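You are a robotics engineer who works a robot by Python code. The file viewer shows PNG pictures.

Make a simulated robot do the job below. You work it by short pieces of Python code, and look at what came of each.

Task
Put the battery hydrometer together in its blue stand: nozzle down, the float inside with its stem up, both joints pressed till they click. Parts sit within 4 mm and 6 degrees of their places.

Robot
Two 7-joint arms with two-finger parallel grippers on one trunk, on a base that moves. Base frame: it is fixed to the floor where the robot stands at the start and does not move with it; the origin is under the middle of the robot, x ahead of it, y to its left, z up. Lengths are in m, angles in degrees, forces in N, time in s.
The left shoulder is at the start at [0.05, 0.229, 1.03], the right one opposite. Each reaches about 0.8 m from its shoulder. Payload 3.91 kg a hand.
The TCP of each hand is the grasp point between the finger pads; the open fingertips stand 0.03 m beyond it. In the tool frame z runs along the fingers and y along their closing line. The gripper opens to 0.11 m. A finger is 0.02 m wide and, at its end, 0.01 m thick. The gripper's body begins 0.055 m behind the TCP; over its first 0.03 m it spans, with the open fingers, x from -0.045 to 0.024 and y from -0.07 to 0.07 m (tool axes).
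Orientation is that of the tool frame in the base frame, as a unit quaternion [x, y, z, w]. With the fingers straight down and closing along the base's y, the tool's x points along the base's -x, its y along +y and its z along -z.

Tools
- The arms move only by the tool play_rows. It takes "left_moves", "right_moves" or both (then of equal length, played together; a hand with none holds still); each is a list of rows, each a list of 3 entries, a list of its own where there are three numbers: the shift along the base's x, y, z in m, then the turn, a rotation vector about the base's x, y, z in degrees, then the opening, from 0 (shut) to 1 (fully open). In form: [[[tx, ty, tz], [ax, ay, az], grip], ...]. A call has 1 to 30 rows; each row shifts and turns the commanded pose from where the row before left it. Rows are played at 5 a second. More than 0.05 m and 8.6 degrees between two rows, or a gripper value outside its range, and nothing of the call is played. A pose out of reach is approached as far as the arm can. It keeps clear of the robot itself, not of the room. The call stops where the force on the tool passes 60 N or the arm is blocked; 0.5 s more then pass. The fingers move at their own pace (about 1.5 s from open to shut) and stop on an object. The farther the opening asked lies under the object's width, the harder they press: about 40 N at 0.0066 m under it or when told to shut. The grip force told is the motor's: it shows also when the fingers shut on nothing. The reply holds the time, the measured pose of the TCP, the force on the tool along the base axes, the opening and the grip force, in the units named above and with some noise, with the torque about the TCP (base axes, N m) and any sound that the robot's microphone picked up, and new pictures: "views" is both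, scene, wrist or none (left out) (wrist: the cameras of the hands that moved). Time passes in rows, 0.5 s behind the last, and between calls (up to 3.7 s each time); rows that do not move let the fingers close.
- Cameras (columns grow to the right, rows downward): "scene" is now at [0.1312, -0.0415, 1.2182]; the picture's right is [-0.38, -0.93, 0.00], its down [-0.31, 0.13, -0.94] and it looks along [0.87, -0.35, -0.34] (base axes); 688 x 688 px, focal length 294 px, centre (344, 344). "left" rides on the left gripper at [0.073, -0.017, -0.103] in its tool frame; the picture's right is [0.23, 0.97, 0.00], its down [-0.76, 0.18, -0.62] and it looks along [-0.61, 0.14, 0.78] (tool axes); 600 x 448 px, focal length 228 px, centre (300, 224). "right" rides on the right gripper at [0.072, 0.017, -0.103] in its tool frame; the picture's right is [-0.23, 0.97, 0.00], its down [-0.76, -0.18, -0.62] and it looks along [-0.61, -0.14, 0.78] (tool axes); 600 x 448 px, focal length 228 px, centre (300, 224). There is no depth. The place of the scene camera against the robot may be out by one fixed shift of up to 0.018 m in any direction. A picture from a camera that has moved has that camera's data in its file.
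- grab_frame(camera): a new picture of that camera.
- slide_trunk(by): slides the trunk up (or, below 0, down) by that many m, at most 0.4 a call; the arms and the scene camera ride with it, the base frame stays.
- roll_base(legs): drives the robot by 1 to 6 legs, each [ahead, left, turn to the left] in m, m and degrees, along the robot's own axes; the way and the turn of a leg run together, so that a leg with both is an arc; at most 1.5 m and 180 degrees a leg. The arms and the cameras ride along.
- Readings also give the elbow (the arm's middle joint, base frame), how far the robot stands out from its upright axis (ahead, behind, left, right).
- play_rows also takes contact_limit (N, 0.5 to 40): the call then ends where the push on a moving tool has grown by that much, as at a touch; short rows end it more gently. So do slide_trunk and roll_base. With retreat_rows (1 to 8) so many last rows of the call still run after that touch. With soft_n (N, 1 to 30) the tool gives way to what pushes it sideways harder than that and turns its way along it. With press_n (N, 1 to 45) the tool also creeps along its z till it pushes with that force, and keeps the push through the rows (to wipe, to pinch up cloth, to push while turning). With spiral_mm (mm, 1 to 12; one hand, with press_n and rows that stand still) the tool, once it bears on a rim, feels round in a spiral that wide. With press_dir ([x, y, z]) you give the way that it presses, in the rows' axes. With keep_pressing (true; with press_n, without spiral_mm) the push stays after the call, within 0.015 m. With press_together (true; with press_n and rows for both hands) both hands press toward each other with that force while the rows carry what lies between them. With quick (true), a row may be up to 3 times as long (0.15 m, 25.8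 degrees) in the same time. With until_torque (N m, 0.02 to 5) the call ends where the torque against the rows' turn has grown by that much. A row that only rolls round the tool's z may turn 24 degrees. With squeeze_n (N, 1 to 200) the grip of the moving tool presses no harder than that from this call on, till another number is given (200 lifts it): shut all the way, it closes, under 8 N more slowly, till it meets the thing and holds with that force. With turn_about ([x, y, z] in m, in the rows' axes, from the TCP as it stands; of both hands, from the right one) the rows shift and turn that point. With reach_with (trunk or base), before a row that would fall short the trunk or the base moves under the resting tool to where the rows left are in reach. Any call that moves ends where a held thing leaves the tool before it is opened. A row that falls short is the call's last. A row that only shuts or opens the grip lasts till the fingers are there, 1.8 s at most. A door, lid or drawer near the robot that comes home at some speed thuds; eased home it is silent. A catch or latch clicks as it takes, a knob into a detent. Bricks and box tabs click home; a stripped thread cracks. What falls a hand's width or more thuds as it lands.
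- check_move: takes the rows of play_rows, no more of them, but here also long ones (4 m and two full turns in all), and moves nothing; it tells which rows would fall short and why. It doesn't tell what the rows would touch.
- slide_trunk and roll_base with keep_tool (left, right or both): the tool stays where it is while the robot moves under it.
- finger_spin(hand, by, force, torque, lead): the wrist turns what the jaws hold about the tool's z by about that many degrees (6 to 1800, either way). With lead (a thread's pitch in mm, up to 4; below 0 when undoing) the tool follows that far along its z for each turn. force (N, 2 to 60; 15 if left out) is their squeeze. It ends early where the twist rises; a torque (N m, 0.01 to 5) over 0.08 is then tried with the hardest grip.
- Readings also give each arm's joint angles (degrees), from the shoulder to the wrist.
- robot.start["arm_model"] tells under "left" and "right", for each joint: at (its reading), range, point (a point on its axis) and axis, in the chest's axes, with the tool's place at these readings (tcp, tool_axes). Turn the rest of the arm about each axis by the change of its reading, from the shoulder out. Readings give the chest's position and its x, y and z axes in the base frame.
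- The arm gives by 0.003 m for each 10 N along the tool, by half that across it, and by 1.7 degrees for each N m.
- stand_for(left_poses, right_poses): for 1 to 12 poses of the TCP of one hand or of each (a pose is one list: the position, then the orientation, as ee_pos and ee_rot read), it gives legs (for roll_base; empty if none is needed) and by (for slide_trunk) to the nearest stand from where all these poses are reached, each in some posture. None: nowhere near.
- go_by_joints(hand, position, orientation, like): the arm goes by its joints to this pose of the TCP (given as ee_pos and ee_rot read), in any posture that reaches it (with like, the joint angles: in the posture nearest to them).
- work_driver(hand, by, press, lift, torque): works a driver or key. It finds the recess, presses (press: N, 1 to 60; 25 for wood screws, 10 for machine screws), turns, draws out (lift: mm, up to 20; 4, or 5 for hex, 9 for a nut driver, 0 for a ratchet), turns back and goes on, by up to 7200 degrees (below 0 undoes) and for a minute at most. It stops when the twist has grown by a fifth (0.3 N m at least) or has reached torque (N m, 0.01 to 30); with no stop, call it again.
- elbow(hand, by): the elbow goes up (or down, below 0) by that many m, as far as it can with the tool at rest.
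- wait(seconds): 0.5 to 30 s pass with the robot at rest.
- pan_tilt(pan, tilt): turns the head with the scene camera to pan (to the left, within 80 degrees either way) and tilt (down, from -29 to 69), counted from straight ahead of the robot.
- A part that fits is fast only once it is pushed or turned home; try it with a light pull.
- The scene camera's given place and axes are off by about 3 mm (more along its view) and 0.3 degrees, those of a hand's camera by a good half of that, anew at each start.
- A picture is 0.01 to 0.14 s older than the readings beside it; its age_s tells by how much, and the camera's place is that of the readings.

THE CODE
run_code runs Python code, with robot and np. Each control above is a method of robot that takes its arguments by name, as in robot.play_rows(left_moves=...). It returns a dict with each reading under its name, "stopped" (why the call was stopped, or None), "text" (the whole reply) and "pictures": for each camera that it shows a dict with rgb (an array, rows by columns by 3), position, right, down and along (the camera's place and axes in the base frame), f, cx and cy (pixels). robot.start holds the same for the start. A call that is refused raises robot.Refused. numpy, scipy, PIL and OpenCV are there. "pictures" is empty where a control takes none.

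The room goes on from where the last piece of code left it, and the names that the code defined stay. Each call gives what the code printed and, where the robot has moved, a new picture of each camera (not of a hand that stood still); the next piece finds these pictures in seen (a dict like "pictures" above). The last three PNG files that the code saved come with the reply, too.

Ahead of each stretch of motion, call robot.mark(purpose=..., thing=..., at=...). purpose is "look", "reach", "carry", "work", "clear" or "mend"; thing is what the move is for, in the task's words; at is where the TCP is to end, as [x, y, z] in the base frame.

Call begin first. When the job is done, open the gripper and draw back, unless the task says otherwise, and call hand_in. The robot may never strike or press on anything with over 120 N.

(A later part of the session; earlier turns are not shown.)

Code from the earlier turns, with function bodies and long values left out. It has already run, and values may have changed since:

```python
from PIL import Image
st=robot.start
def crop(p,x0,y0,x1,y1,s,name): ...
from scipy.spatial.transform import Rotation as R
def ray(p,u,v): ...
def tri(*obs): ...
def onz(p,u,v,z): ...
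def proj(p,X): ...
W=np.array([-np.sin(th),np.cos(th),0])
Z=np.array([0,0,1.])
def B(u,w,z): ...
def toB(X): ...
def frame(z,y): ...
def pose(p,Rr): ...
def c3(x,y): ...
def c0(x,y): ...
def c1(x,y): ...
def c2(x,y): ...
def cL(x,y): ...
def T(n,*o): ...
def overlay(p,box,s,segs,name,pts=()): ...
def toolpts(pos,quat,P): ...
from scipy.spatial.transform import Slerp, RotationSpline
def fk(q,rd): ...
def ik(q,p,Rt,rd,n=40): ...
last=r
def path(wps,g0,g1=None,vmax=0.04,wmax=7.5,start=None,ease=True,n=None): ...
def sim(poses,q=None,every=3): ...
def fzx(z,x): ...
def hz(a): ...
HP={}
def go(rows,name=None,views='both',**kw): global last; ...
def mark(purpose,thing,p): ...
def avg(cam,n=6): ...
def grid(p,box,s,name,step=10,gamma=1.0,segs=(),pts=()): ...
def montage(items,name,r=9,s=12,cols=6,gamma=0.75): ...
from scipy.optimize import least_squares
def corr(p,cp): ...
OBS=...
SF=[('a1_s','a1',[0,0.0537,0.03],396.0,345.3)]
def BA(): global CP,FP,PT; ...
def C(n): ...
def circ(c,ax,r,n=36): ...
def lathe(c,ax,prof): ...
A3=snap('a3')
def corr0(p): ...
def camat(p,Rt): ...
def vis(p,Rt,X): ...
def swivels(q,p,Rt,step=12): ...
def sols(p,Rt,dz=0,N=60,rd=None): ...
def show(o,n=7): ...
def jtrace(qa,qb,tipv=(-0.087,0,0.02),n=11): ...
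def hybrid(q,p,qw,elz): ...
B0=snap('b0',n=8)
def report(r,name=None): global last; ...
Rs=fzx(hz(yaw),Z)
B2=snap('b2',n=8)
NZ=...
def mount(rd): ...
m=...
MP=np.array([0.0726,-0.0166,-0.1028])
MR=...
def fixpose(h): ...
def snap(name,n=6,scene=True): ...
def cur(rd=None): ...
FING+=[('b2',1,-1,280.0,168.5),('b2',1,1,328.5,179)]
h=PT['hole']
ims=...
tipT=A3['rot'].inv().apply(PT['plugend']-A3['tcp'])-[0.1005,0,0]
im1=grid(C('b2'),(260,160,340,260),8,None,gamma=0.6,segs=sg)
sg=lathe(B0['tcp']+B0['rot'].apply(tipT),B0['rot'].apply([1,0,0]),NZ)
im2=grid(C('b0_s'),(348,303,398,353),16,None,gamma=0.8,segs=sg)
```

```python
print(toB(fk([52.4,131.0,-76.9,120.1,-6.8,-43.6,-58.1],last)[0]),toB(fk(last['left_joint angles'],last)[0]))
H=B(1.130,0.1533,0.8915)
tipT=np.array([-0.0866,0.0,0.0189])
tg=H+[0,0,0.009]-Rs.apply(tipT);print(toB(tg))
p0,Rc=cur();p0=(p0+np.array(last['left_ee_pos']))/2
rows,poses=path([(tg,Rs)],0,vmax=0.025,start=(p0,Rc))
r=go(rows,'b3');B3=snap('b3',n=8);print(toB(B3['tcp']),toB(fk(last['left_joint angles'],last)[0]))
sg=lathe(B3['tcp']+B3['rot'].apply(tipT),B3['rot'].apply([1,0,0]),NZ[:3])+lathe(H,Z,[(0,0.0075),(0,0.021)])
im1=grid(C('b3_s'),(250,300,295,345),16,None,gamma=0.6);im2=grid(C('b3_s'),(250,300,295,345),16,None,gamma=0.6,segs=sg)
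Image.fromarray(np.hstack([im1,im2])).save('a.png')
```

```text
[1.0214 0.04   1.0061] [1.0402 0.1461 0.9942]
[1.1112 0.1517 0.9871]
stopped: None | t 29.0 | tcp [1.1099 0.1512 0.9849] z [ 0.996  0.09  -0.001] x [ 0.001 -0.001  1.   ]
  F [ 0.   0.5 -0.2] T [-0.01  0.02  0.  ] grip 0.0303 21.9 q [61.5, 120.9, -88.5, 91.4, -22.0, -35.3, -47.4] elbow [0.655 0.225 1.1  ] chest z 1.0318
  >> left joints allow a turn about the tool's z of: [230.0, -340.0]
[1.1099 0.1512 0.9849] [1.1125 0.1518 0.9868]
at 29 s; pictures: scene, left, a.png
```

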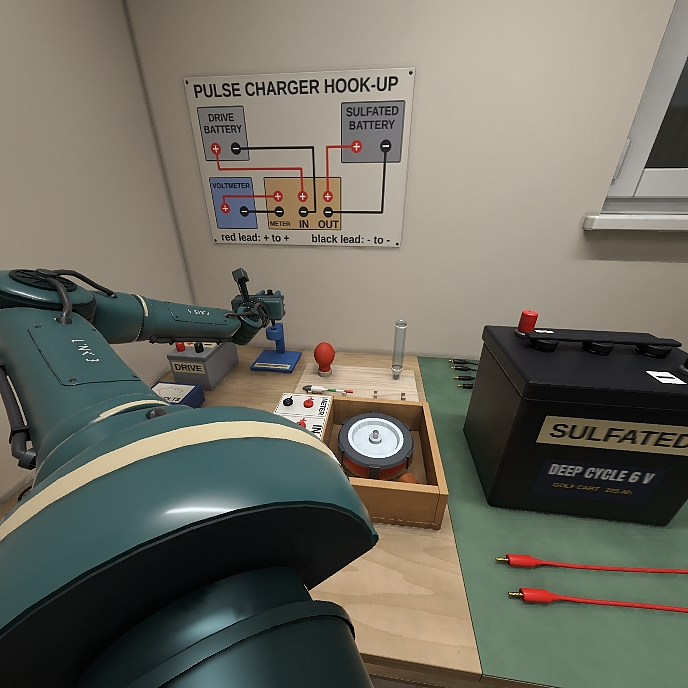

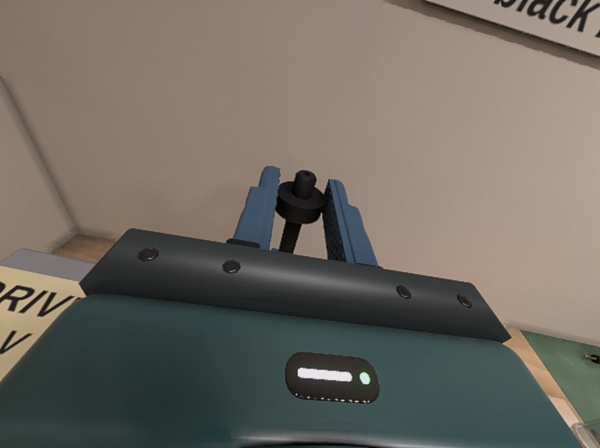

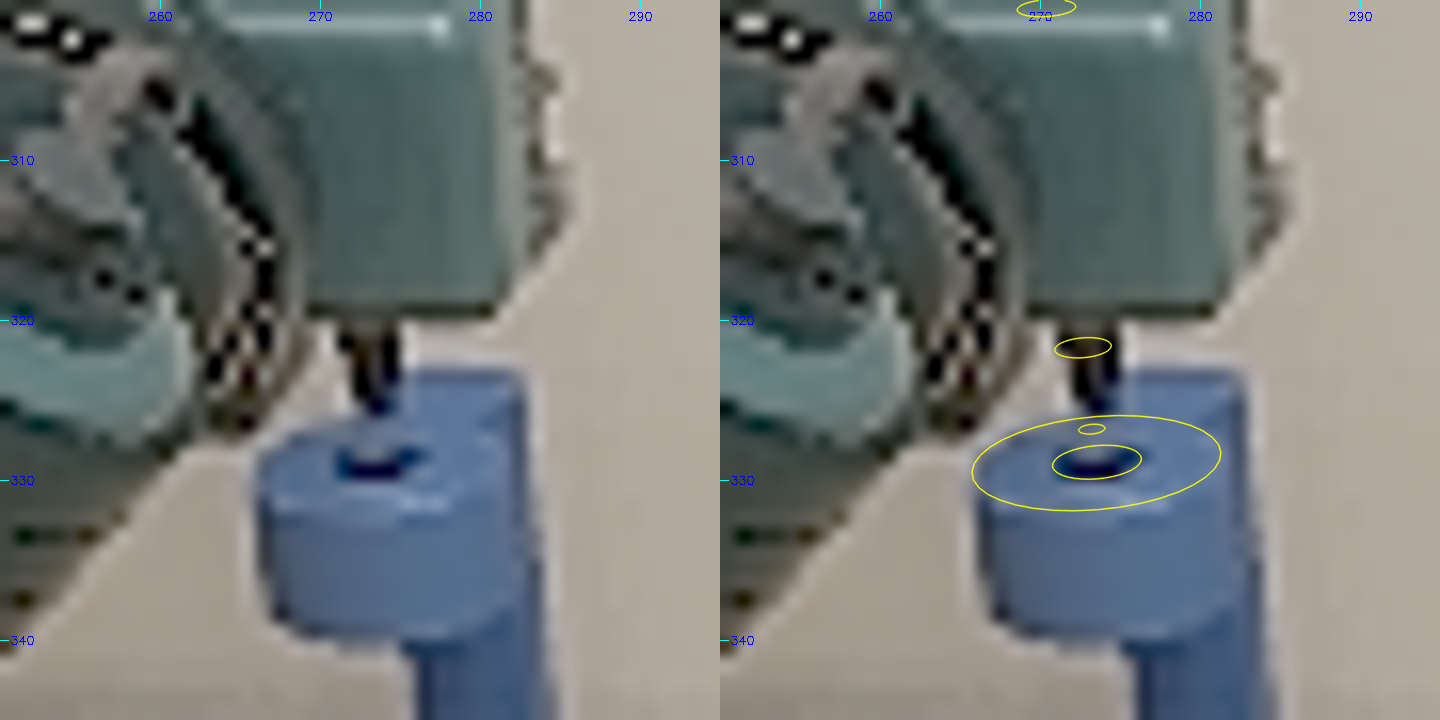

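```python
d0=B(0.0005,0,0)
rows=[[(d0+[0,0,-0.005]).tolist(),[0,0,0],0]]+[[[0,0,-0.005],[0,0,0],0]]*14+[[[0,0,-0.002],[0,0,0],0]]*6
r=go(rows,'b4',contact_limit=4);B4=snap('b4',n=8);print(toB(B4['tcp']),toB(fk(last['left_joint angles'],last)[0]))
grid(C('b4'),(240,155,360,270),8,'a.png',gamma=0.7,segs=lathe(H,Z,[(0,0.021)]));
```

```text
stopped: stopped in row 9 (left hand): the force on the tool changed by as much as was asked; the commanded pose now lies on the row's line, as far along as the tool got | t 31.3 | tcp [1.1113 0.1523 0.9496] z [ 0.996  0.09  -0.005] x [ 0.005 -0.005  1.   ]
  F [-0.7  1.6 -0.8] T [0.07 0.04 0.04] grip 0.0304 23.6 q [66.0, 118.0, -96.0, 89.6, -27.6, -37.9, -43.2] elbow [0.666 0.222 1.084] chest z 1.0312
  >> left joints allow a turn about the tool's z of: [220.0, -350.0]
  >> stopped in row 9 (left hand): the force on the tool changed by as much as was asked; the commanded pose now lies on the row's line, as far along as the tool got
[1.1113 0.1523 0.9496] [1.1125 0.1526 0.9492]
at 31 s; pictures: scene, left, a.png
```

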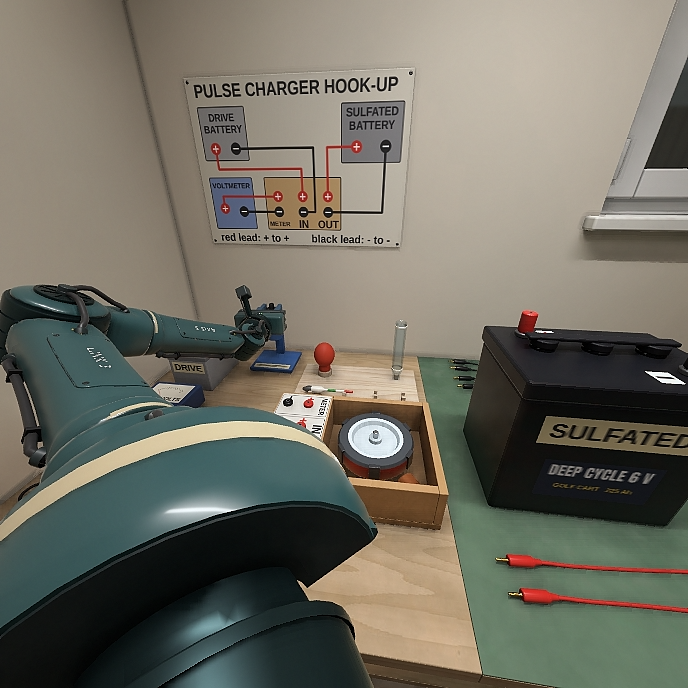

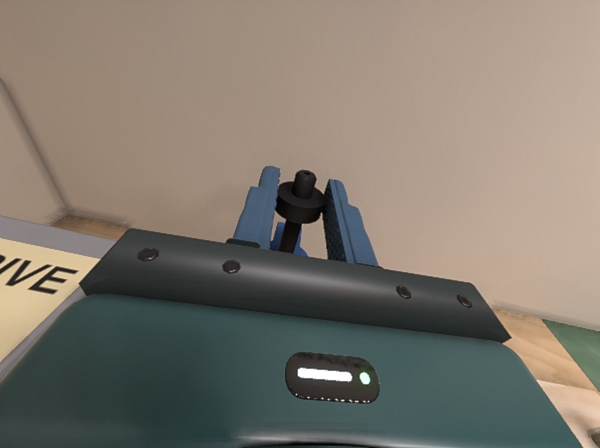

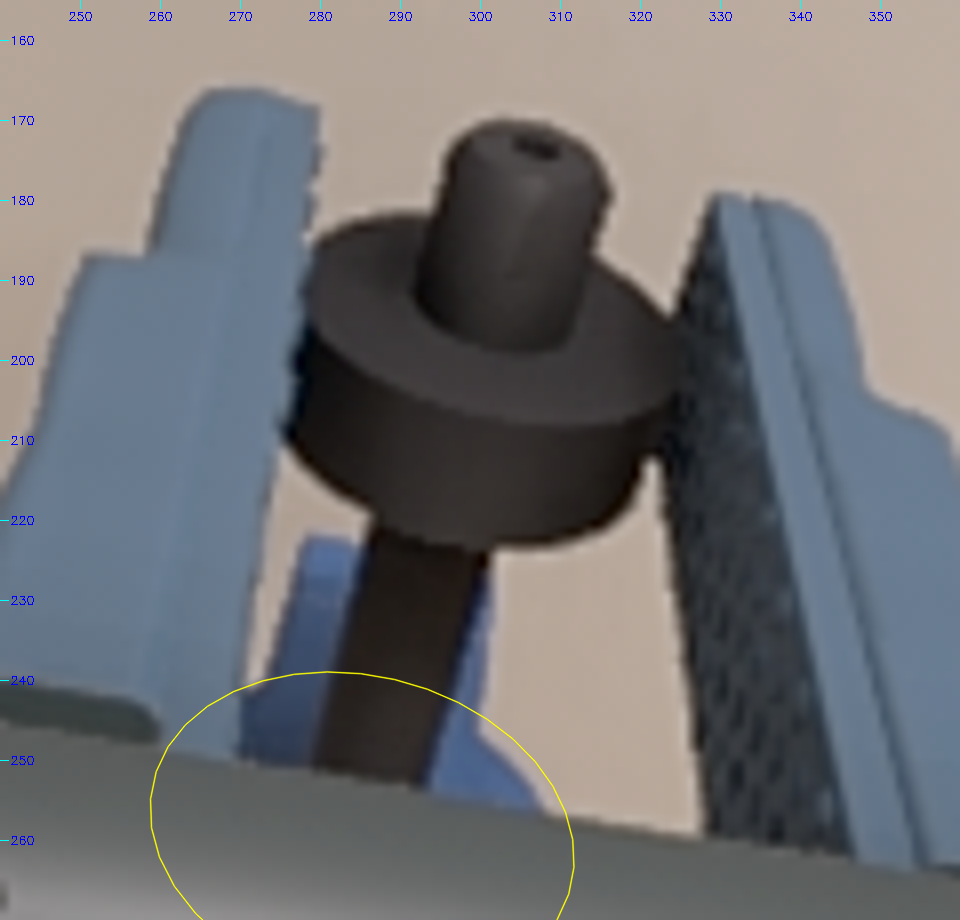

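```python
d0=B(-0.0011,0.0013,0)
rows=[[(d0+[0,0,-0.001]).tolist(),[0,0,0],0]]+[[[0,0,-0.005],[0,0,0],0]]*8+[[[0,0,-0.002],[0,0,0],0]]*5
r=go(rows,'b5',contact_limit=5);B5=snap('b5',n=8);print(toB(B5['tcp']),toB(fk(last['left_joint angles'],last)[0]))
grid(C('b5'),(240,155,360,270),8,'a.png',gamma=0.7,segs=lathe(H+d0,Z,[(0,0.021)]));
```

```text
stopped: stopped in row 10 (left hand): the force on the tool changed by as much as was asked; the commanded pose now lies on the row's line, as far along as the tool got | t 33.8 | tcp [1.1103 0.1518 0.9127] z [ 0.996  0.088 -0.001] x [ 0.001 -0.001  1.   ]
  F [ 0.5 -0.1  0.3] T [ 0.   -0.01  0.03] grip 0.0304 23.3 q [67.7, 114.9, -103.0, 87.5, -33.0, -41.5, -36.3] elbow [0.677 0.214 1.07 ] chest z 1.0313
  >> left joints allow a turn about the tool's z of: [210.0, -350.0]
  >> stopped in row 10 (left hand): the force on the tool changed by as much as was asked; the commanded pose now lies on the row's line, as far along as the tool got
[1.1103 0.1518 0.9127] [1.1117 0.152  0.9123]
at 34 s; pictures: scene, left, a.png
```

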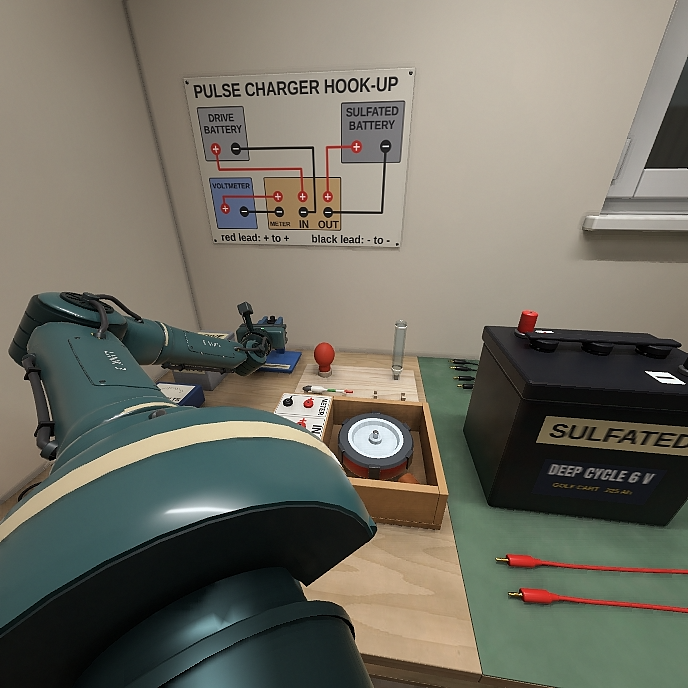

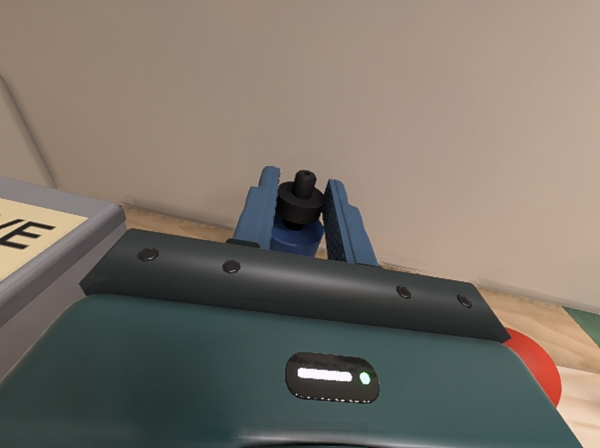

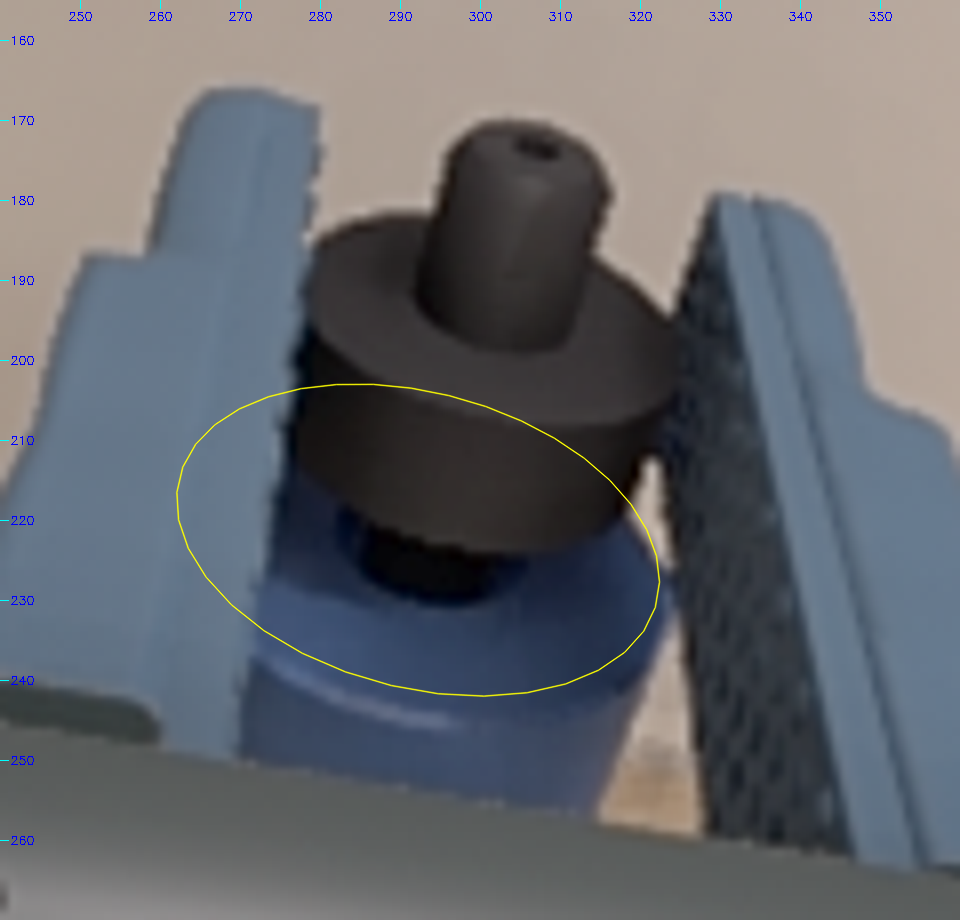

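```python
rows=[[[0,0,-0.002],[0,0,0],0]]*8
r=go(rows,'b6',contact_limit=8);B6=snap('b6',n=8);print(toB(B6['tcp']),toB(fk(last['left_joint angles'],last)[0]))
grid(C('b6'),(240,155,360,270),8,'a.png',gamma=0.6);
```

```text
stopped: None | t 35.7 | tcp [1.1102 0.1539 0.9017] z [0.995 0.094 0.014] x [-0.014 -0.001  1.   ]
  F [-2.3  0.1  6.9] T [ 0.03 -0.23  0.  ] grip 0.0304 23.2 q [68.2, 113.4, -105.8, 86.2, -35.0, -43.8, -33.3] elbow [0.682 0.213 1.067] chest z 1.0318
  >> left joints allow a turn about the tool's z of: [160.0, -350.0]
[1.1102 0.1539 0.9017] [1.1105 0.1526 0.902 ]
at 36 s; pictures: scene, left, a.png
```

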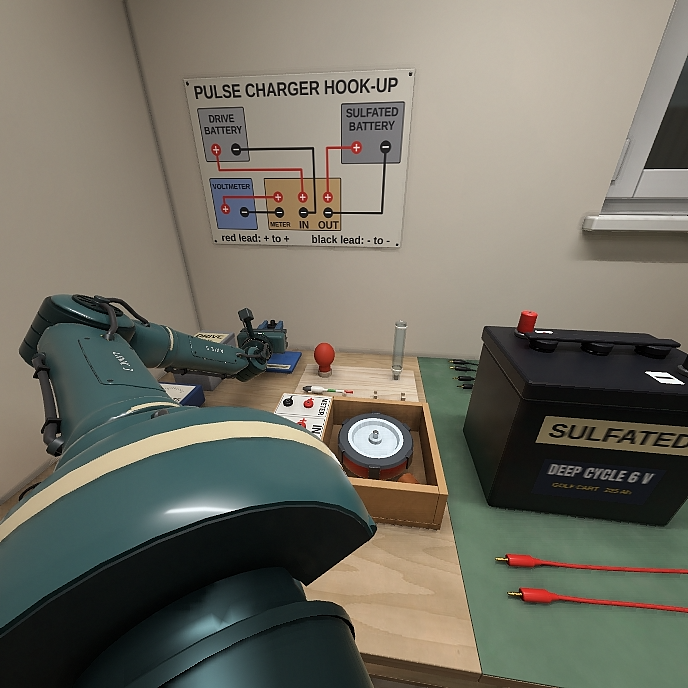

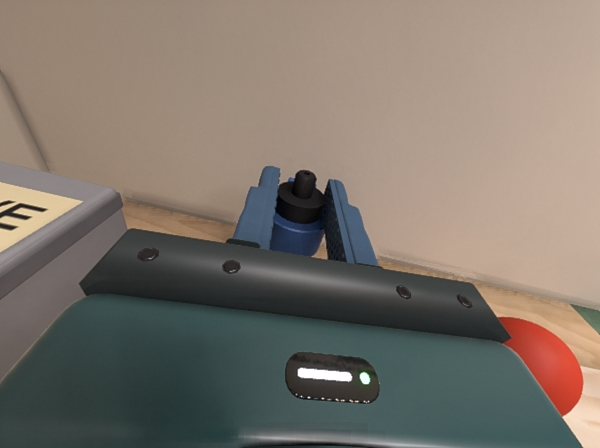

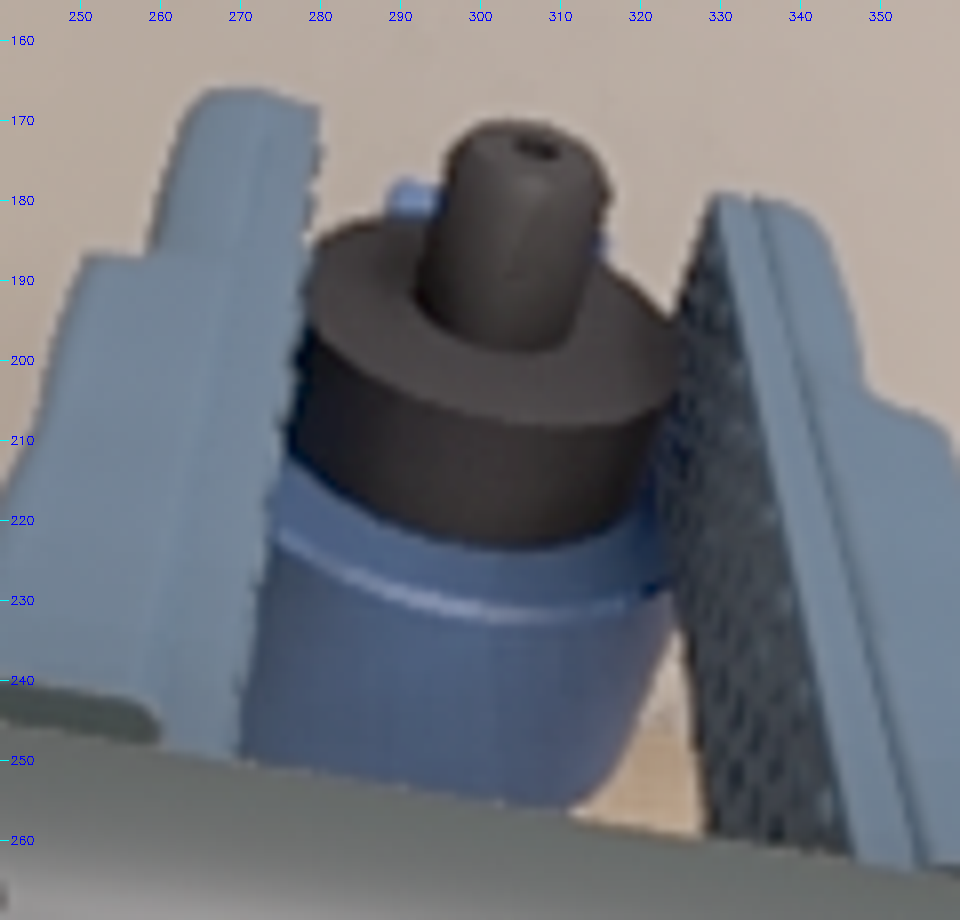

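```python
AX=B(1.1283,0.1544,0.8905)   # nozzle axis at the ring's top
OBS['postBL']+=[('b4',278.2,222.2),('b6',288.8,177.6)]
bx=B(1.0735,-0.189,0.7905)
BAR=[(0.0,0.009),(0.017,0.009),(0.036,0.016),(0.152,0.016),(0.158,0.016)]
sg=lathe(bx,Z,BAR)
ims=[grid(C('a3'),(70,120,180,220),6,None,segs=sg),grid(C('a2'),(110,100,220,200),6,None,segs=sg)]
Image.fromarray(np.hstack(ims)).save('a.png')
ims=[grid(C('b0'),(235,105,285,185),10,None,segs=sg),grid(C('b1'),(445,215,525,295),10,None,segs=sg)]
Image.fromarray(np.hstack(ims)).save('b.png')
ims=[grid(C('b1_s'),(385,312,415,387),12,None),grid(C('b1_s'),(385,312,415,387),12,None,segs=sg),grid(C('a1'),(120,20,245,170),6,None,segs=sg)]
Image.fromarray(np.hstack(ims)).save('c.png')
```

```text
at 36 s; pictures: a.png, b.png, c.png
```

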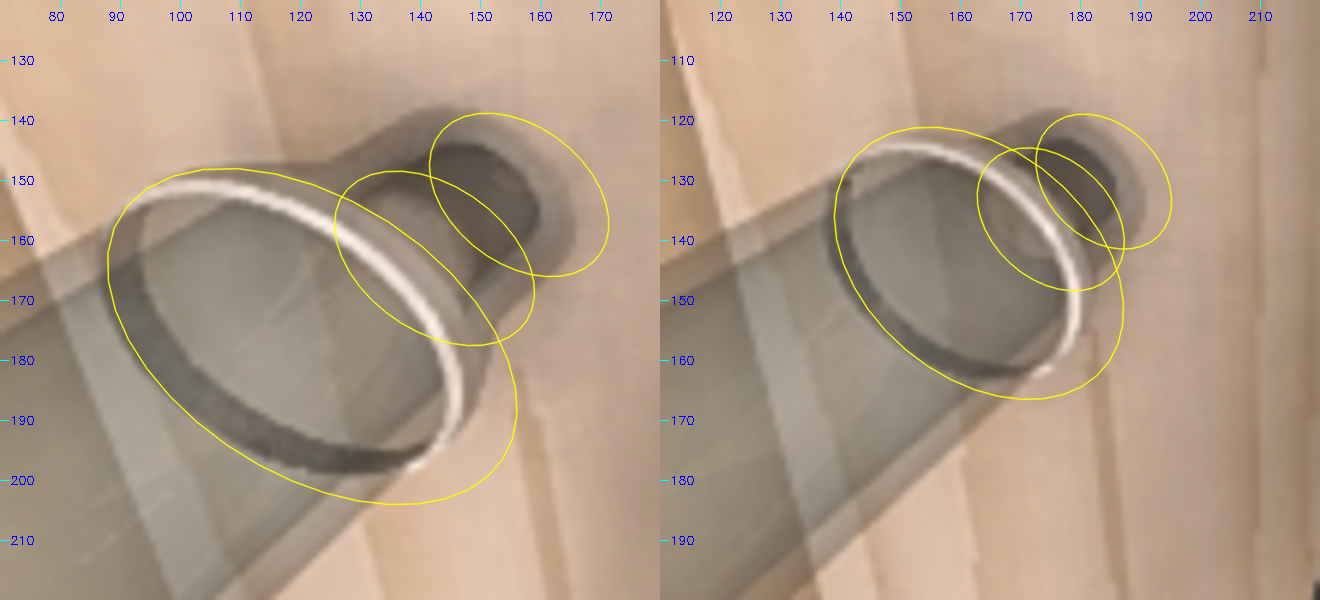

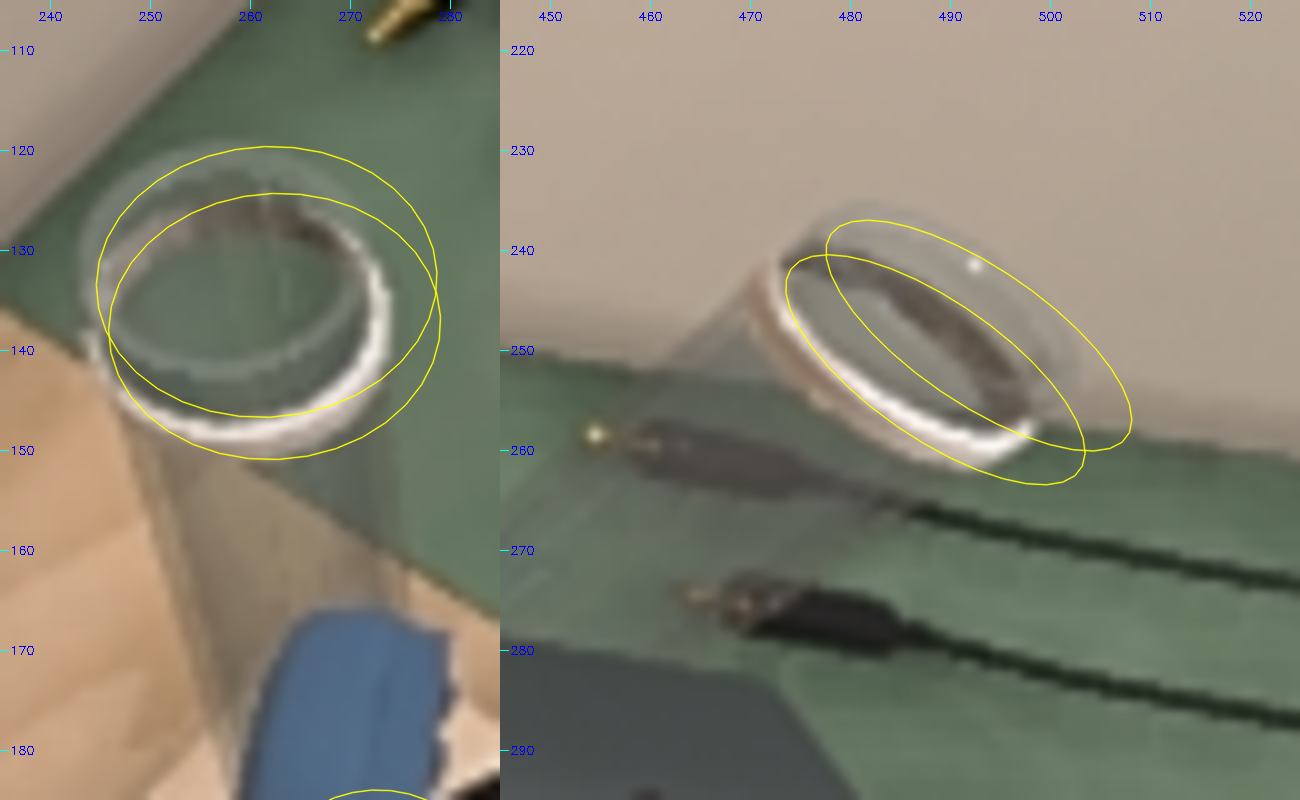

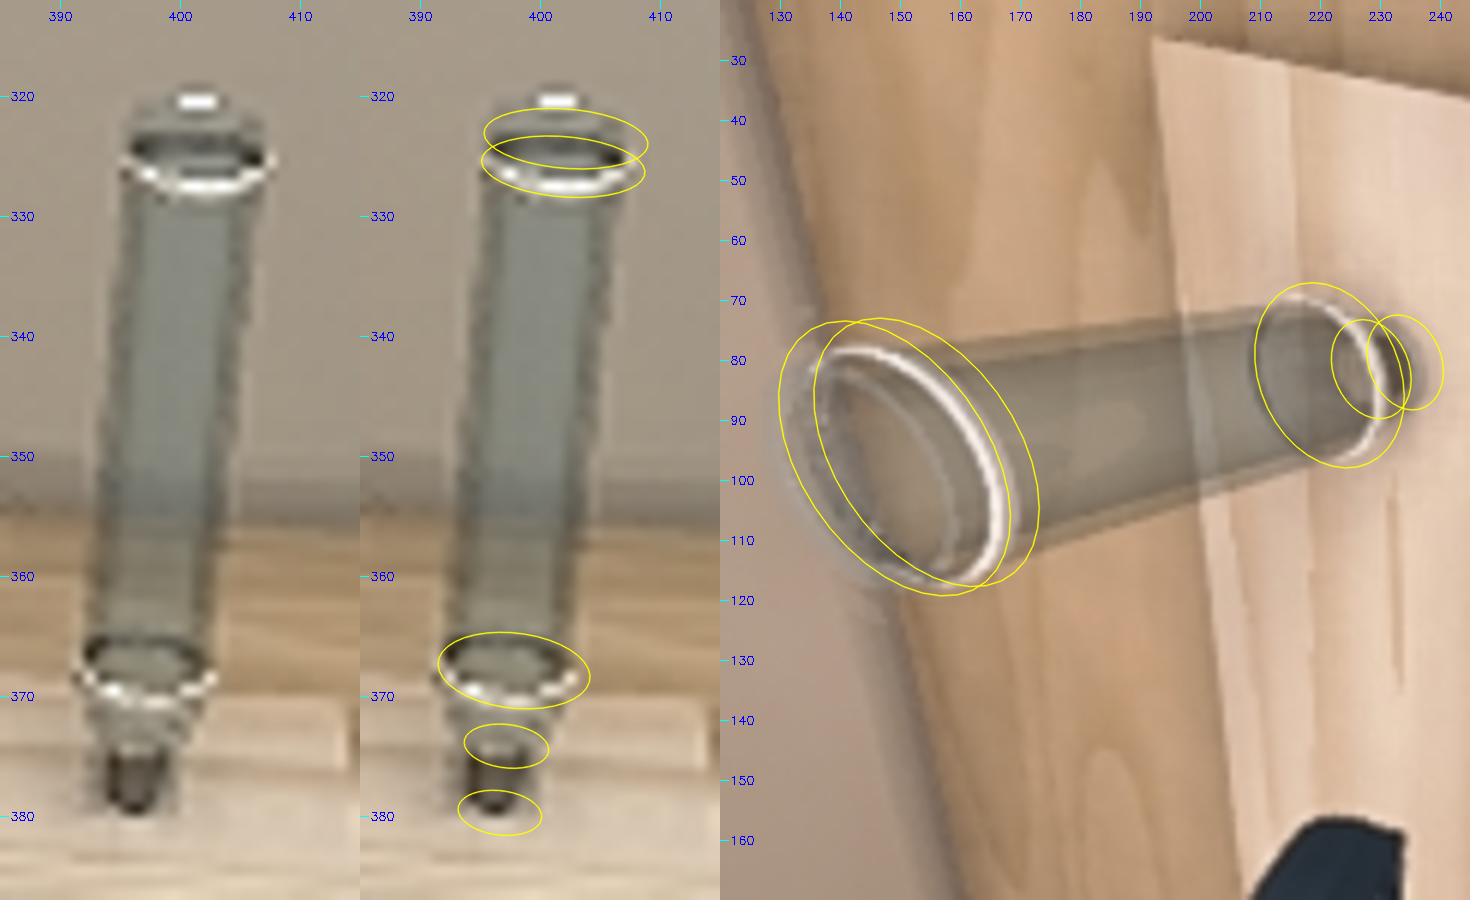

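```python
def circres(cam,c,ax,r,pts):
    cc=np.array([proj(cam,X) for X in circ(c,ax,r,120)]);out=[]
    cen=cc.mean(0)
    for p in np.array(pts,float):
        a=cc[:-1];d=cc[1:]-a;t=np.clip(((p-a)*d).sum(1)/(d*d).sum(1),0,1);q=a+d*t[:,None];k=np.argmin(((q-p)**2).sum(1))
        out.append(np.linalg.norm(q[k]-p)*np.sign((p-q[k])@(q[k]-cen)))
    return out
def fitcirc(obs,c0,r0,ax=Z):
    cams={n:C(n) for n in obs}
    f=lambda x:np.concatenate([circres(cams[n],x[:3],ax,x[3],p) for n,p in obs.items()])
    s=least_squares(f,np.r_[c0,r0],x_scale=1e-3);print(toB(s.x[:3]),'r %.4f'%s.x[3],'rms %.2f'%np.sqrt(np.mean(s.fun**2)));return s.x
BA()
low=fitcirc({'a3':[(100,151),(120,155.5),(135,166),(144,178),(145.5,188),(141,196),(90.5,165),(100,181),(115,193),(130,197)],
 'a2':[(148,124.3),(160,127),(172,135),(178.5,147),(177,158),(139.5,136),(146,149.5),(157,159),(167,162)],
 'a1':[(215,69.5),(224,74),(229.5,84),(229,92),(224,96.3),(209,80),(212,90)],
 'b1_s':[(397.5,370.3),(392,368),(402.5,368.3),(397,365.4)]},bx+[0,0,0.036],0.015)
top=fitcirc({'b0':[(246,143),(252,147.3),(258,148.5),(266,146.7),(272,141),(272.5,134),(250,129),(260,126.2),(267,128)],
 'b1':[(473,244),(478,251),(486,257),(493,259.5),(497.5,258),(477,240.5),(485,244),(494,251.5)],
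 'a1':[(142,78.3),(152,82),(161,91),(165.5,102),(164,113),(158,117.3)],
 'b1_s':[(401.5,327.6),(395.5,325.4),(407.3,325.4),(401.5,323.5)]},bx+[0,0,0.152],0.015)
```

```text
hand mm [-0.9895 -1.6381 -2.8894] +- [0.3565 0.2831 0.4782] deg [0.5558 0.1144 0.1967] 
scene mm [-6.6059  5.0122  2.3374] deg [-0.1071  0.1076 -0.2761] fing [0.0092 0.0297 0.001 ] rms 0.6653791005720158 max 3.2335120254346847
trayBR [ 1.1269 -0.237   0.7906] [1.2 0.5 1.5]
trayFR [ 0.9292 -0.2382  0.791 ] [0.5 0.5 1.4]
boxBRt [ 0.8905 -0.2372  0.8609] [0.4 0.4 0.5]
boxBRin [ 0.8785 -0.2251  0.8608] [0.4 0.4 0.4]
axle [ 0.8052 -0.1394  0.8523] [0.5 0.7 0.5]
tip [ 0.9772 -0.1053  0.8113] [0.6 0.8 1.1]
fl_end [ 0.9782 -0.0829  0.8092] [1.1 0.8 1.7]
fl_tip [0.9768 0.037  0.8087] [1.4 1.1 1.6]
boxfoot [ 0.8891 -0.2369  0.7833] [0.6 0.6 1.2]
rest1 [ 0.9899 -0.2027  0.7868] [0.6 1.8 5.1]
rest2 [ 0.9664 -0.2026  0.7865] [0.3 1.9 4.5]
plugend [ 0.9783 -0.206   0.8118] [0.3 0.5 1. ]
hole [1.1294 0.1536 0.8904] [1.8 0.5 1.5]
postBR [1.1755 0.1427 0.8903] [5.7 0.7 3.9]
postBL [1.177  0.1668 0.888 ] [1.6 0.5 1. ]
screw [ 1.2252 -0.1689  1.1096] [1.7 2.2 0.7]
mat [ 1.2269 -0.2571  0.7837] [1.7 2.1 2.2]
[ 1.0781 -0.1874  0.8226] r 0.0133 rms 0.79
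[ 1.0769 -0.187   0.9423] r 0.0135 rms 0.65
at 36 s; pictures: none, as the robot has not moved
```

```python
def pitched(yaw,pit):
    z=hz(yaw)*np.cos(np.radians(pit))-Z*np.sin(np.radians(pit));return fzx(z,Z)
z0=0.012
G=B(1.0775,-0.1872,0.875)
for yawg,pit in ((-20,35),):
    Rg=pitched(yawg,pit);zg=Rg.apply([0,0,1]);Tg=G-z0*zg
    p0,Rc=cur()
    wps=[(p0-0.055*hz(5)+[0,0,0.02],Rc),(B(1.0,0.02,0.965),pitched(-8,22)),(Tg-0.075*zg,Rg)]
    rows,poses=path(wps,0.5,0.6,vmax=0.04);print('to barrel',len(rows));q=sim(poses,every=2)
    r2,ps=path([(Tg,Rg)],0,start=poses[-1]);q=sim(ps,q,9)
    Rp=pitched(5,pit);zp=Rp.apply([0,0,1]);Tp=AX+[0,0,0.012+0.0845]-z0*zp
    r3,ps=path([(Tg+[0,0,0.04],Rg),(Tg+B(0.015,0.15,0.14),pitched(-8,pit)),(Tp+[0,0,0.03],Rp)],0,start=ps[-1]);print('carry');q=sim(ps,q,2)
    r4,ps=path([(Tp,Rp)],0,start=ps[-1]);q=sim(ps,q,9)
```

```text
to barrel 12
0 [1.095 0.154 0.906] [  68.  116. -105.   90.  -35.  -45.  -34.] err 0.0000 elbow [0.67 0.22 1.07] wrist [0.91 0.14 0.9 ]
2 [1.043 0.142 0.93 ] [  64.  127. -100.  106.  -30.  -44.  -41.] err 0.0000 elbow [0.63 0.24 1.1 ] wrist [0.85 0.13 0.94]
4 [1.008 0.071 0.958] [ 49. 134. -83. 119.  -8. -36. -53.] err 0.0000 elbow [0.61 0.22 1.17] wrist [0.82 0.08 1.01]
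6 [ 1.    -0.007  0.964] [ 31. 135. -65. 122.  11. -31. -59.] err 0.0000 elbow [0.64 0.18 1.21] wrist [0.83 0.02 1.04]
8 [ 1.002 -0.081  0.954] [ 16. 132. -48. 120.  23. -30. -63.] err 0.0000 elbow [0.67 0.13 1.23] wrist [ 0.84 -0.04  1.05]
10 [ 1.008 -0.149  0.931] [ -0. 130. -32. 115.  32. -29. -68.] err 0.0000 elbow [0.71 0.09 1.22] wrist [ 0.86 -0.1   1.04]
11 [ 1.011 -0.163  0.925] [ -4. 129. -29. 113.  34. -29. -68.] err 0.0000 elbow [0.72 0.08 1.22] wrist [ 0.86 -0.11  1.03]
0 [ 1.02  -0.166  0.918] [ -6. 128. -27. 111.  34. -29. -69.] err 0.0000 elbow [0.73 0.07 1.21] wrist [ 0.87 -0.11  1.03]
3 [ 1.068 -0.184  0.882] [-22. 122. -15.  98.  33. -26. -71.] err 0.0000 elbow [0.76 0.05 1.17] wrist [ 0.92 -0.13  0.99]
carry
0 [ 1.068 -0.184  0.896] [-21. 124. -17.  98.  36. -25. -71.] err 0.0000 elbow [0.76 0.05 1.19] wrist [ 0.92 -0.13  1.  ]
2 [ 1.069 -0.173  0.95 ] [-16. 135. -24.  99.  47. -20. -73.] err 0.0001 elbow [0.73 0.03 1.23] wrist [ 0.92 -0.13  1.06]
4 [ 1.075 -0.108  1.   ] [ -8. 143. -36.  98.  65. -12. -85.] err 0.0000 elbow [0.69 0.03 1.27] wrist [ 0.92 -0.07  1.11]
6 [ 1.084 -0.031  1.022] [  -3.  145.  -48.   96.   92.   -6. -113.] err 0.0001 elbow [0.67 0.05 1.28] wrist [ 0.93 -0.01  1.13]
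8 [1.095 0.038 1.023] [   2.  141.  -54.   91.  111.   -7. -135.] err 0.0000 elbow [0.67 0.08 1.26] wrist [0.94 0.05 1.13]
10 [1.109 0.111 1.024] [  12.  135.  -59.   83.  115.  -14. -147.] err 0.0000 elbow [0.67 0.12 1.24] wrist [0.95 0.11 1.13]
12 [1.119 0.154 1.024] [  18.  131.  -62.   76.  117.  -18. -153.] err 0.0000 elbow [0.67 0.14 1.21] wrist [0.96 0.14 1.13]
0 [1.119 0.154 0.994] [  15.  130.  -64.   78.  116.  -12. -149.] err 0.0000 elbow [0.68 0.14 1.21] wrist [0.96 0.14 1.1 ]
at 36 s; pictures: none, as the robot has not moved
```

```python
z0=0.014;pit=45
Rg=pitched(-25,pit);zg=Rg.apply([0,0,1]);Tg=G-z0*zg
preg=Tg-0.05*hz(-25)+[0,0,0.035]
o=sols(preg,Rg,N=200)
o=sorted([x for x in o if x[1][5]>0 and x[1][2]<0 and x[0][2]>0.98],key=lambda x:x[1][0])
for e,q in o[::2]:print(q.round(0),e.round(2))
def seq(q,ev=99):
    r2,ps=path([(Tg,Rg)],0,start=(preg,Rg));print('grasp');q=sim(ps,q,ev)
    Rp=pitched(0,pit);zp=Rp.apply([0,0,1]);Tp=AX+[0,0,0.012+0.0845]-z0*zp
    r3,ps=path([(Tg+[0,0,0.04],Rg),(Tg+B(0.015,0.15,0.14),pitched(-12,pit)),(Tp+[0,0,0.03],Rp)],0,start=ps[-1]);print('carry');q=sim(ps,q,4)
    r4,ps=path([(Tp,Rp)],0,start=ps[-1]);q=sim(ps,q,ev)
    a=np.radians(25);Rf=fzx(-Z*np.cos(a)+W*np.sin(a),-W);Tf=B(0.978,-0.095,0.828)
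    sl=Slerp([0,1],R.concatenate([Rp,Rf]))
    r5,ps=path([(Tp+B(-0.06,0,0.02),Rp),(B(1.0,0.02,0.98),sl(0.5)),(Tf+[0,0,0.06],Rf),(Tf,Rf)],0,start=ps[-1]);print('float');q=sim(ps,q,4)
    Rp=pitched(0,25);sl=Slerp([0,1],R.concatenate([Rf,Rp]))
    r5,ps=path([(Tf+[0,0,0.05],Rf),(B(1.0,0.0,1.07),sl(0.5)),(B(1.11,0.154,1.2),Rp),(B(1.11,0.154,1.08),Rp)],0,start=ps[-1]);print('float place');q=sim(ps,q,4)
    Rb=pitched(-15,40)
    r5,ps=path([(B(1.04,0.14,1.09),Rp),(B(1.02,0.02,0.92),Rb),(B(1.066,0.0,0.86),Rb)],0,start=ps[-1]);print('bulb');q=sim(ps,q,4)
    r5,ps=path([(B(1.066,0,0.95),Rb),(B(1.12,0.154,1.16),pitched(0,40)),(B(1.12,0.154,1.11),pitched(0,40))],0,start=ps[-1]);print('bulb place');q=sim(ps,q,4)
qg=min(o,key=lambda x:abs(x[0][2]-1.14))[1];print(qg.round(0));seq(qg)
```

```text
[ -14.  140.  -31.  104. -117.    8.   90.] [0.71 0.02 1.25]
[ -13.  138.  -30.  104. -112.   10.   83.] [0.72 0.03 1.25]
[  -9.  134.  -29.  104. -108.   15.   76.] [0.72 0.05 1.24]
[  29.  103.  -35.  104. -114.   49.   52.] [0.74 0.15 1.09]
[  45.   99.  -47.  104. -116.   53.   49.] [0.74 0.15 1.07]
[  75.   97.  -73.  104. -118.   58.   46.] [0.75 0.15 1.04]
[  96.   96.  -92.  104. -120.   60.   45.] [0.75 0.15 1.03]
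[ 154.  101. -141.  104. -124.   68.   39.] [0.75 0.14 0.98]
[   4.  118.  -25.  104. -109.   32.   62.]
grasp
0 [ 1.03  -0.165  0.914] [   2.  117.  -23.  103. -109.   32.   61.] err 0.0000 elbow [0.74 0.11 1.17] wrist [ 0.91 -0.11  1.05]
3 [ 1.069 -0.183  0.885] [ -16.  111.   -7.   92. -109.   32.   57.] err 0.0000 elbow [0.77 0.09 1.13] wrist [ 0.95 -0.13  1.02]
carry
0 [ 1.069 -0.183  0.899] [ -14.  112.   -7.   92. -106.   33.   55.] err 0.0000 elbow [0.76 0.09 1.14] wrist [ 0.95 -0.13  1.03]
4 [ 1.076 -0.107  1.003] [ 11. 118. -23.  90. -90.  43.  42.] err 0.0000 elbow [0.72 0.13 1.17] wrist [ 0.95 -0.07  1.14]
8 [1.095 0.039 1.026] [ 31. 122. -44.  82. -81.  44.  27.] err 0.0000 elbow [0.68 0.17 1.17] wrist [0.96 0.06 1.16]
12 [1.118 0.154 1.027] [ 38. 119. -52.  65. -74.  47.  12.] err 0.0000 elbow [0.69 0.18 1.15] wrist [0.98 0.15 1.16]
0 [1.118 0.154 0.997] [ 40. 119. -58.  68. -75.  42.  14.] err 0.0000 elbow [0.69 0.19 1.14] wrist [0.98 0.15 1.13]
float
0 [1.103 0.154 1.003] [ 41. 122. -59.  72. -75.  41.  16.] err 0.0000 elbow [0.67 0.19 1.15] wrist [0.97 0.15 1.14]
4 [1.029 0.129 1.011] [ 44. 132. -59.  87. -72.  51.   5.] err 0.0000 elbow [0.63 0.2  1.18] wrist [0.92 0.13 1.17]
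8 [1.004 0.04  0.987] [ 31. 126. -44.  90. -72.  66.  -7.] err 0.0000 elbow [0.67 0.17 1.19] wrist [0.94 0.04 1.16]
12 [ 0.988 -0.037  0.956] [  7. 119. -19.  87. -74.  82. -19.] err 0.0000 elbow [0.73 0.12 1.18] wrist [ 0.96 -0.07  1.14]
16 [ 0.978 -0.094  0.899] [-29. 122.   4.  80. -71.  87. -35.] err 0.0000 elbow [0.77 0.03 1.17] wrist [ 0.98 -0.17  1.07]
19 [ 0.978 -0.095  0.828] [-42. 121.   7.  79. -72.  80. -36.] err 0.0000 elbow [0.79 0.01 1.14] wrist [ 0.98 -0.18  1.  ]
float place
0 [ 0.978 -0.095  0.842] [-40. 121.   7.  79. -72.  81. -36.] err 0.0000 elbow [0.79 0.01 1.15] wrist [ 0.98 -0.18  1.01]
4 [ 0.981 -0.079  0.954] [ -8. 118.  -4.  85. -76.  87. -26.] err 0.0000 elbow [0.75 0.09 1.17] wrist [ 0.96 -0.13  1.14]
8 [ 0.993 -0.024  1.04 ] [ 26. 120. -23.  89. -79.  82. -13.] err 0.0000 elbow [0.69 0.16 1.17] wrist [ 0.93 -0.03  1.22]
12 [1.028 0.048 1.119] [ 42. 125. -31.  84. -81.  72.  -5.] err 0.0000 elbow [0.66 0.19 1.17] wrist [0.91 0.06 1.27]
16 [1.096 0.138 1.188] [ 42. 121. -27.  63. -85.  60.   0.] err 0.0000 elbow [0.67 0.19 1.16] wrist [0.94 0.15 1.29]
20 [1.11  0.154 1.138] [ 55. 122. -47.  74. -96.  44.  22.] err 0.0000 elbow [0.66 0.21 1.13] wrist [0.94 0.15 1.22]
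22 [1.11  0.154 1.08 ] [  60.  123.  -60.   80. -101.   36.   29.] err 0.0000 elbow [0.65 0.22 1.12] wrist [0.94 0.15 1.16]
bulb
0 [1.093 0.152 1.084] [  61.  126.  -60.   84. -102.   36.   32.] err 0.0000 elbow [0.63 0.23 1.12] wrist [0.92 0.15 1.16]
4 [1.026 0.093 1.042] [  63.  134.  -64.  104. -103.   38.   39.] err 0.0000 elbow [0.59 0.24 1.13] wrist [0.87 0.11 1.14]
8 [1.033 0.009 0.893] [  61.  120.  -79.  106. -119.   31.   52.] err 0.0000 elbow [0.66 0.22 1.1 ] wrist [0.89 0.05 1.01]
10 [1.066 0.    0.86 ] [  61.  112.  -82.   97. -122.   29.   53.] err 0.0000 elbow [0.69 0.2  1.08] wrist [0.93 0.04 0.98]
bulb place
0 [1.066 0.    0.873] [  61.  113.  -80.   98. -119.   30.   50.] err 0.0000 elbow [0.69 0.2  1.09] wrist [0.93 0.04 1.  ]
4 [1.073 0.019 1.008] [  60.  116.  -58.   93. -101.   50.   32.] err 0.0000 elbow [0.68 0.21 1.1 ] wrist [0.93 0.05 1.13]
8 [1.112 0.133 1.141] [ 46. 110. -22.  59. -98.  70.   8.] err 0.0000 elbow [0.71 0.18 1.12] wrist [0.97 0.14 1.26]
12 [1.12  0.154 1.11 ] [  55.  109.  -32.   60. -101.   67.   11.] err 0.0000 elbow [0.71 0.18 1.1 ] wrist [0.97 0.15 1.23]
at 36 s; pictures: none, as the robot has not moved
```

```python
p0,Rc=cur()
qg,_=ik([10,112,-25,104,-110,38,58],preg,Rg,last);print(qg.round(0))
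for ret,Rr_ in ((B(1.04,0.12,0.955),pitched(0,12)),(B(1.035,0.10,0.975),pitched(-3,18))):
    rows,poses=path([(p0-0.035*hz(5)+[0,0,0.008],Rc),(ret,Rr_)],0.5,0.6,vmax=0.035)
    qr=sim(poses,every=99)
    jtrace(qr,qg,tipv=(0,0,0.03),n=9)
```

```text
[  10.  113.  -26.  104. -110.   38.   58.]
0 [1.098 0.154 0.903] [  68.  115. -106.   89.  -35.  -45.  -34.] err 0.0000 elbow [0.67 0.22 1.07] wrist [0.91 0.14 0.9 ]
4 [1.04  0.12  0.955] [ 54. 131. -88. 109. -14. -32. -50.] err 0.0000 elbow [0.62 0.23 1.14] wrist [0.85 0.12 0.99]
0.0 tcp [1.04  0.12  0.955] tip [1.069 0.12  0.949] z [ 0.98 -0.   -0.21] x [0.21 0.   0.98] elb [0.62 0.23 1.14] J6 -32 (array([259., 182.]), True)
0.1 tcp [1.049 0.045 0.973] tip [1.078 0.038 0.967] z [ 0.95 -0.25 -0.21] x [0.21 0.01 0.98] elb [0.63 0.21 1.15] J6 -24 (array([143., 196.]), True)
0.2 tcp [ 1.044 -0.022  0.976] tip [ 1.07  -0.035  0.968] z [ 0.86 -0.44 -0.26] x [ 0.28 -0.02  0.96] elb [0.65 0.2  1.16] J6 -15 (array([-16., 213.]), False)
0.4 tcp [ 1.032 -0.075  0.968] tip [ 1.054 -0.092  0.958] z [ 0.75 -0.56 -0.36] x [ 0.37 -0.1   0.92] elb [0.67 0.19 1.16] J6 -6 (array([-263.,  243.]), False)
0.5 tcp [ 1.018 -0.114  0.954] tip [ 1.038 -0.133  0.94 ] z [ 0.64 -0.61 -0.47] x [ 0.46 -0.19  0.87] elb [0.68 0.17 1.16] J6 3 (array([-618.,  291.]), False)
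0.6 tcp [ 1.008 -0.14   0.938] tip [ 1.026 -0.157  0.921] z [ 0.57 -0.58 -0.58] x [ 0.53 -0.28  0.8 ] elb [0.7  0.16 1.16] J6 12 (array([-910.,  324.]), False)
0.8 tcp [ 1.006 -0.154  0.925] tip [ 1.022 -0.169  0.905] z [ 0.54 -0.51 -0.67] x [ 0.59 -0.33  0.74] elb [0.71 0.15 1.16] J6 21 (array([-878.,  290.]), False)
0.9 tcp [ 1.011 -0.16   0.918] tip [ 1.028 -0.172  0.897] z [ 0.57 -0.41 -0.71] x [ 0.63 -0.34  0.7 ] elb [0.73 0.14 1.15] J6 29 (array([-646.,  222.]), False)
1.0 tcp [ 1.023 -0.162  0.92 ] tip [ 1.042 -0.171  0.899] z [ 0.64 -0.3  -0.71] x [ 0.64 -0.3   0.71] elb [0.74 0.13 1.15] J6 38 (array([-424.,  165.]), False)
0 [1.098 0.154 0.903] [  68.  115. -106.   89.  -35.  -45.  -34.] err 0.0000 elbow [0.67 0.22 1.07] wrist [0.91 0.14 0.9 ]
5 [1.035 0.1   0.975] [ 43. 135. -79. 110.  -3. -25. -52.] err 0.0000 elbow [0.61 0.21 1.18] wrist [0.85 0.11 1.03]
0.0 tcp [1.035 0.1   0.975] tip [1.063 0.099 0.966] z [ 0.95 -0.05 -0.31] x [ 0.31 -0.02  0.95] elb [0.61 0.21 1.18] J6 -25 (array([236., 178.]), True)
0.1 tcp [1.041 0.026 0.982] tip [1.068 0.018 0.973] z [ 0.91 -0.28 -0.31] x [ 0.32 -0.03  0.95] elb [0.63 0.2  1.19] J6 -17 (array([119., 187.]), True)
0.2 tcp [ 1.034 -0.037  0.978] tip [ 1.059 -0.051  0.967] z [ 0.81 -0.45 -0.37] x [ 0.38 -0.07  0.92] elb [0.65 0.19 1.19] J6 -9 (array([-46., 199.]), False)
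0.4 tcp [ 1.021 -0.087  0.966] tip [ 1.042 -0.104  0.953] z [ 0.7  -0.56 -0.45] x [ 0.45 -0.14  0.88] elb [0.67 0.17 1.18] J6 -1 (array([-306.,  223.]), False)
0.5 tcp [ 1.008 -0.122  0.95 ] tip [ 1.026 -0.14   0.934] z [ 0.6  -0.59 -0.55] x [ 0.52 -0.23  0.82] elb [0.68 0.16 1.18] J6 7 (array([-669.,  265.]), False)
0.6 tcp [ 1.    -0.144  0.934] tip [ 1.016 -0.161  0.915] z [ 0.53 -0.56 -0.63] x [ 0.58 -0.31  0.76] elb [0.7  0.15 1.17] J6 14 (array([-942.,  292.]), False)
0.8 tcp [ 0.999 -0.156  0.922] tip [ 1.015 -0.17   0.901] z [ 0.52 -0.49 -0.7 ] x [ 0.62 -0.35  0.7 ] elb [0.71 0.14 1.17] J6 22 (array([-882.,  265.]), False)
0.9 tcp [ 1.008 -0.161  0.916] tip [ 1.025 -0.173  0.895] z [ 0.56 -0.4  -0.73] x [ 0.64 -0.35  0.68] elb [0.73 0.14 1.16] J6 30 (array([-642.,  210.]), False)
1.0 tcp [ 1.023 -0.162  0.92 ] tip [ 1.042 -0.171  0.899] z [ 0.64 -0.3  -0.71] x [ 0.64 -0.3   0.71] elb [0.74 0.13 1.15] J6 38 (array([-424.,  165.]), False)
at 36 s; pictures: none, as the robot has not moved
```

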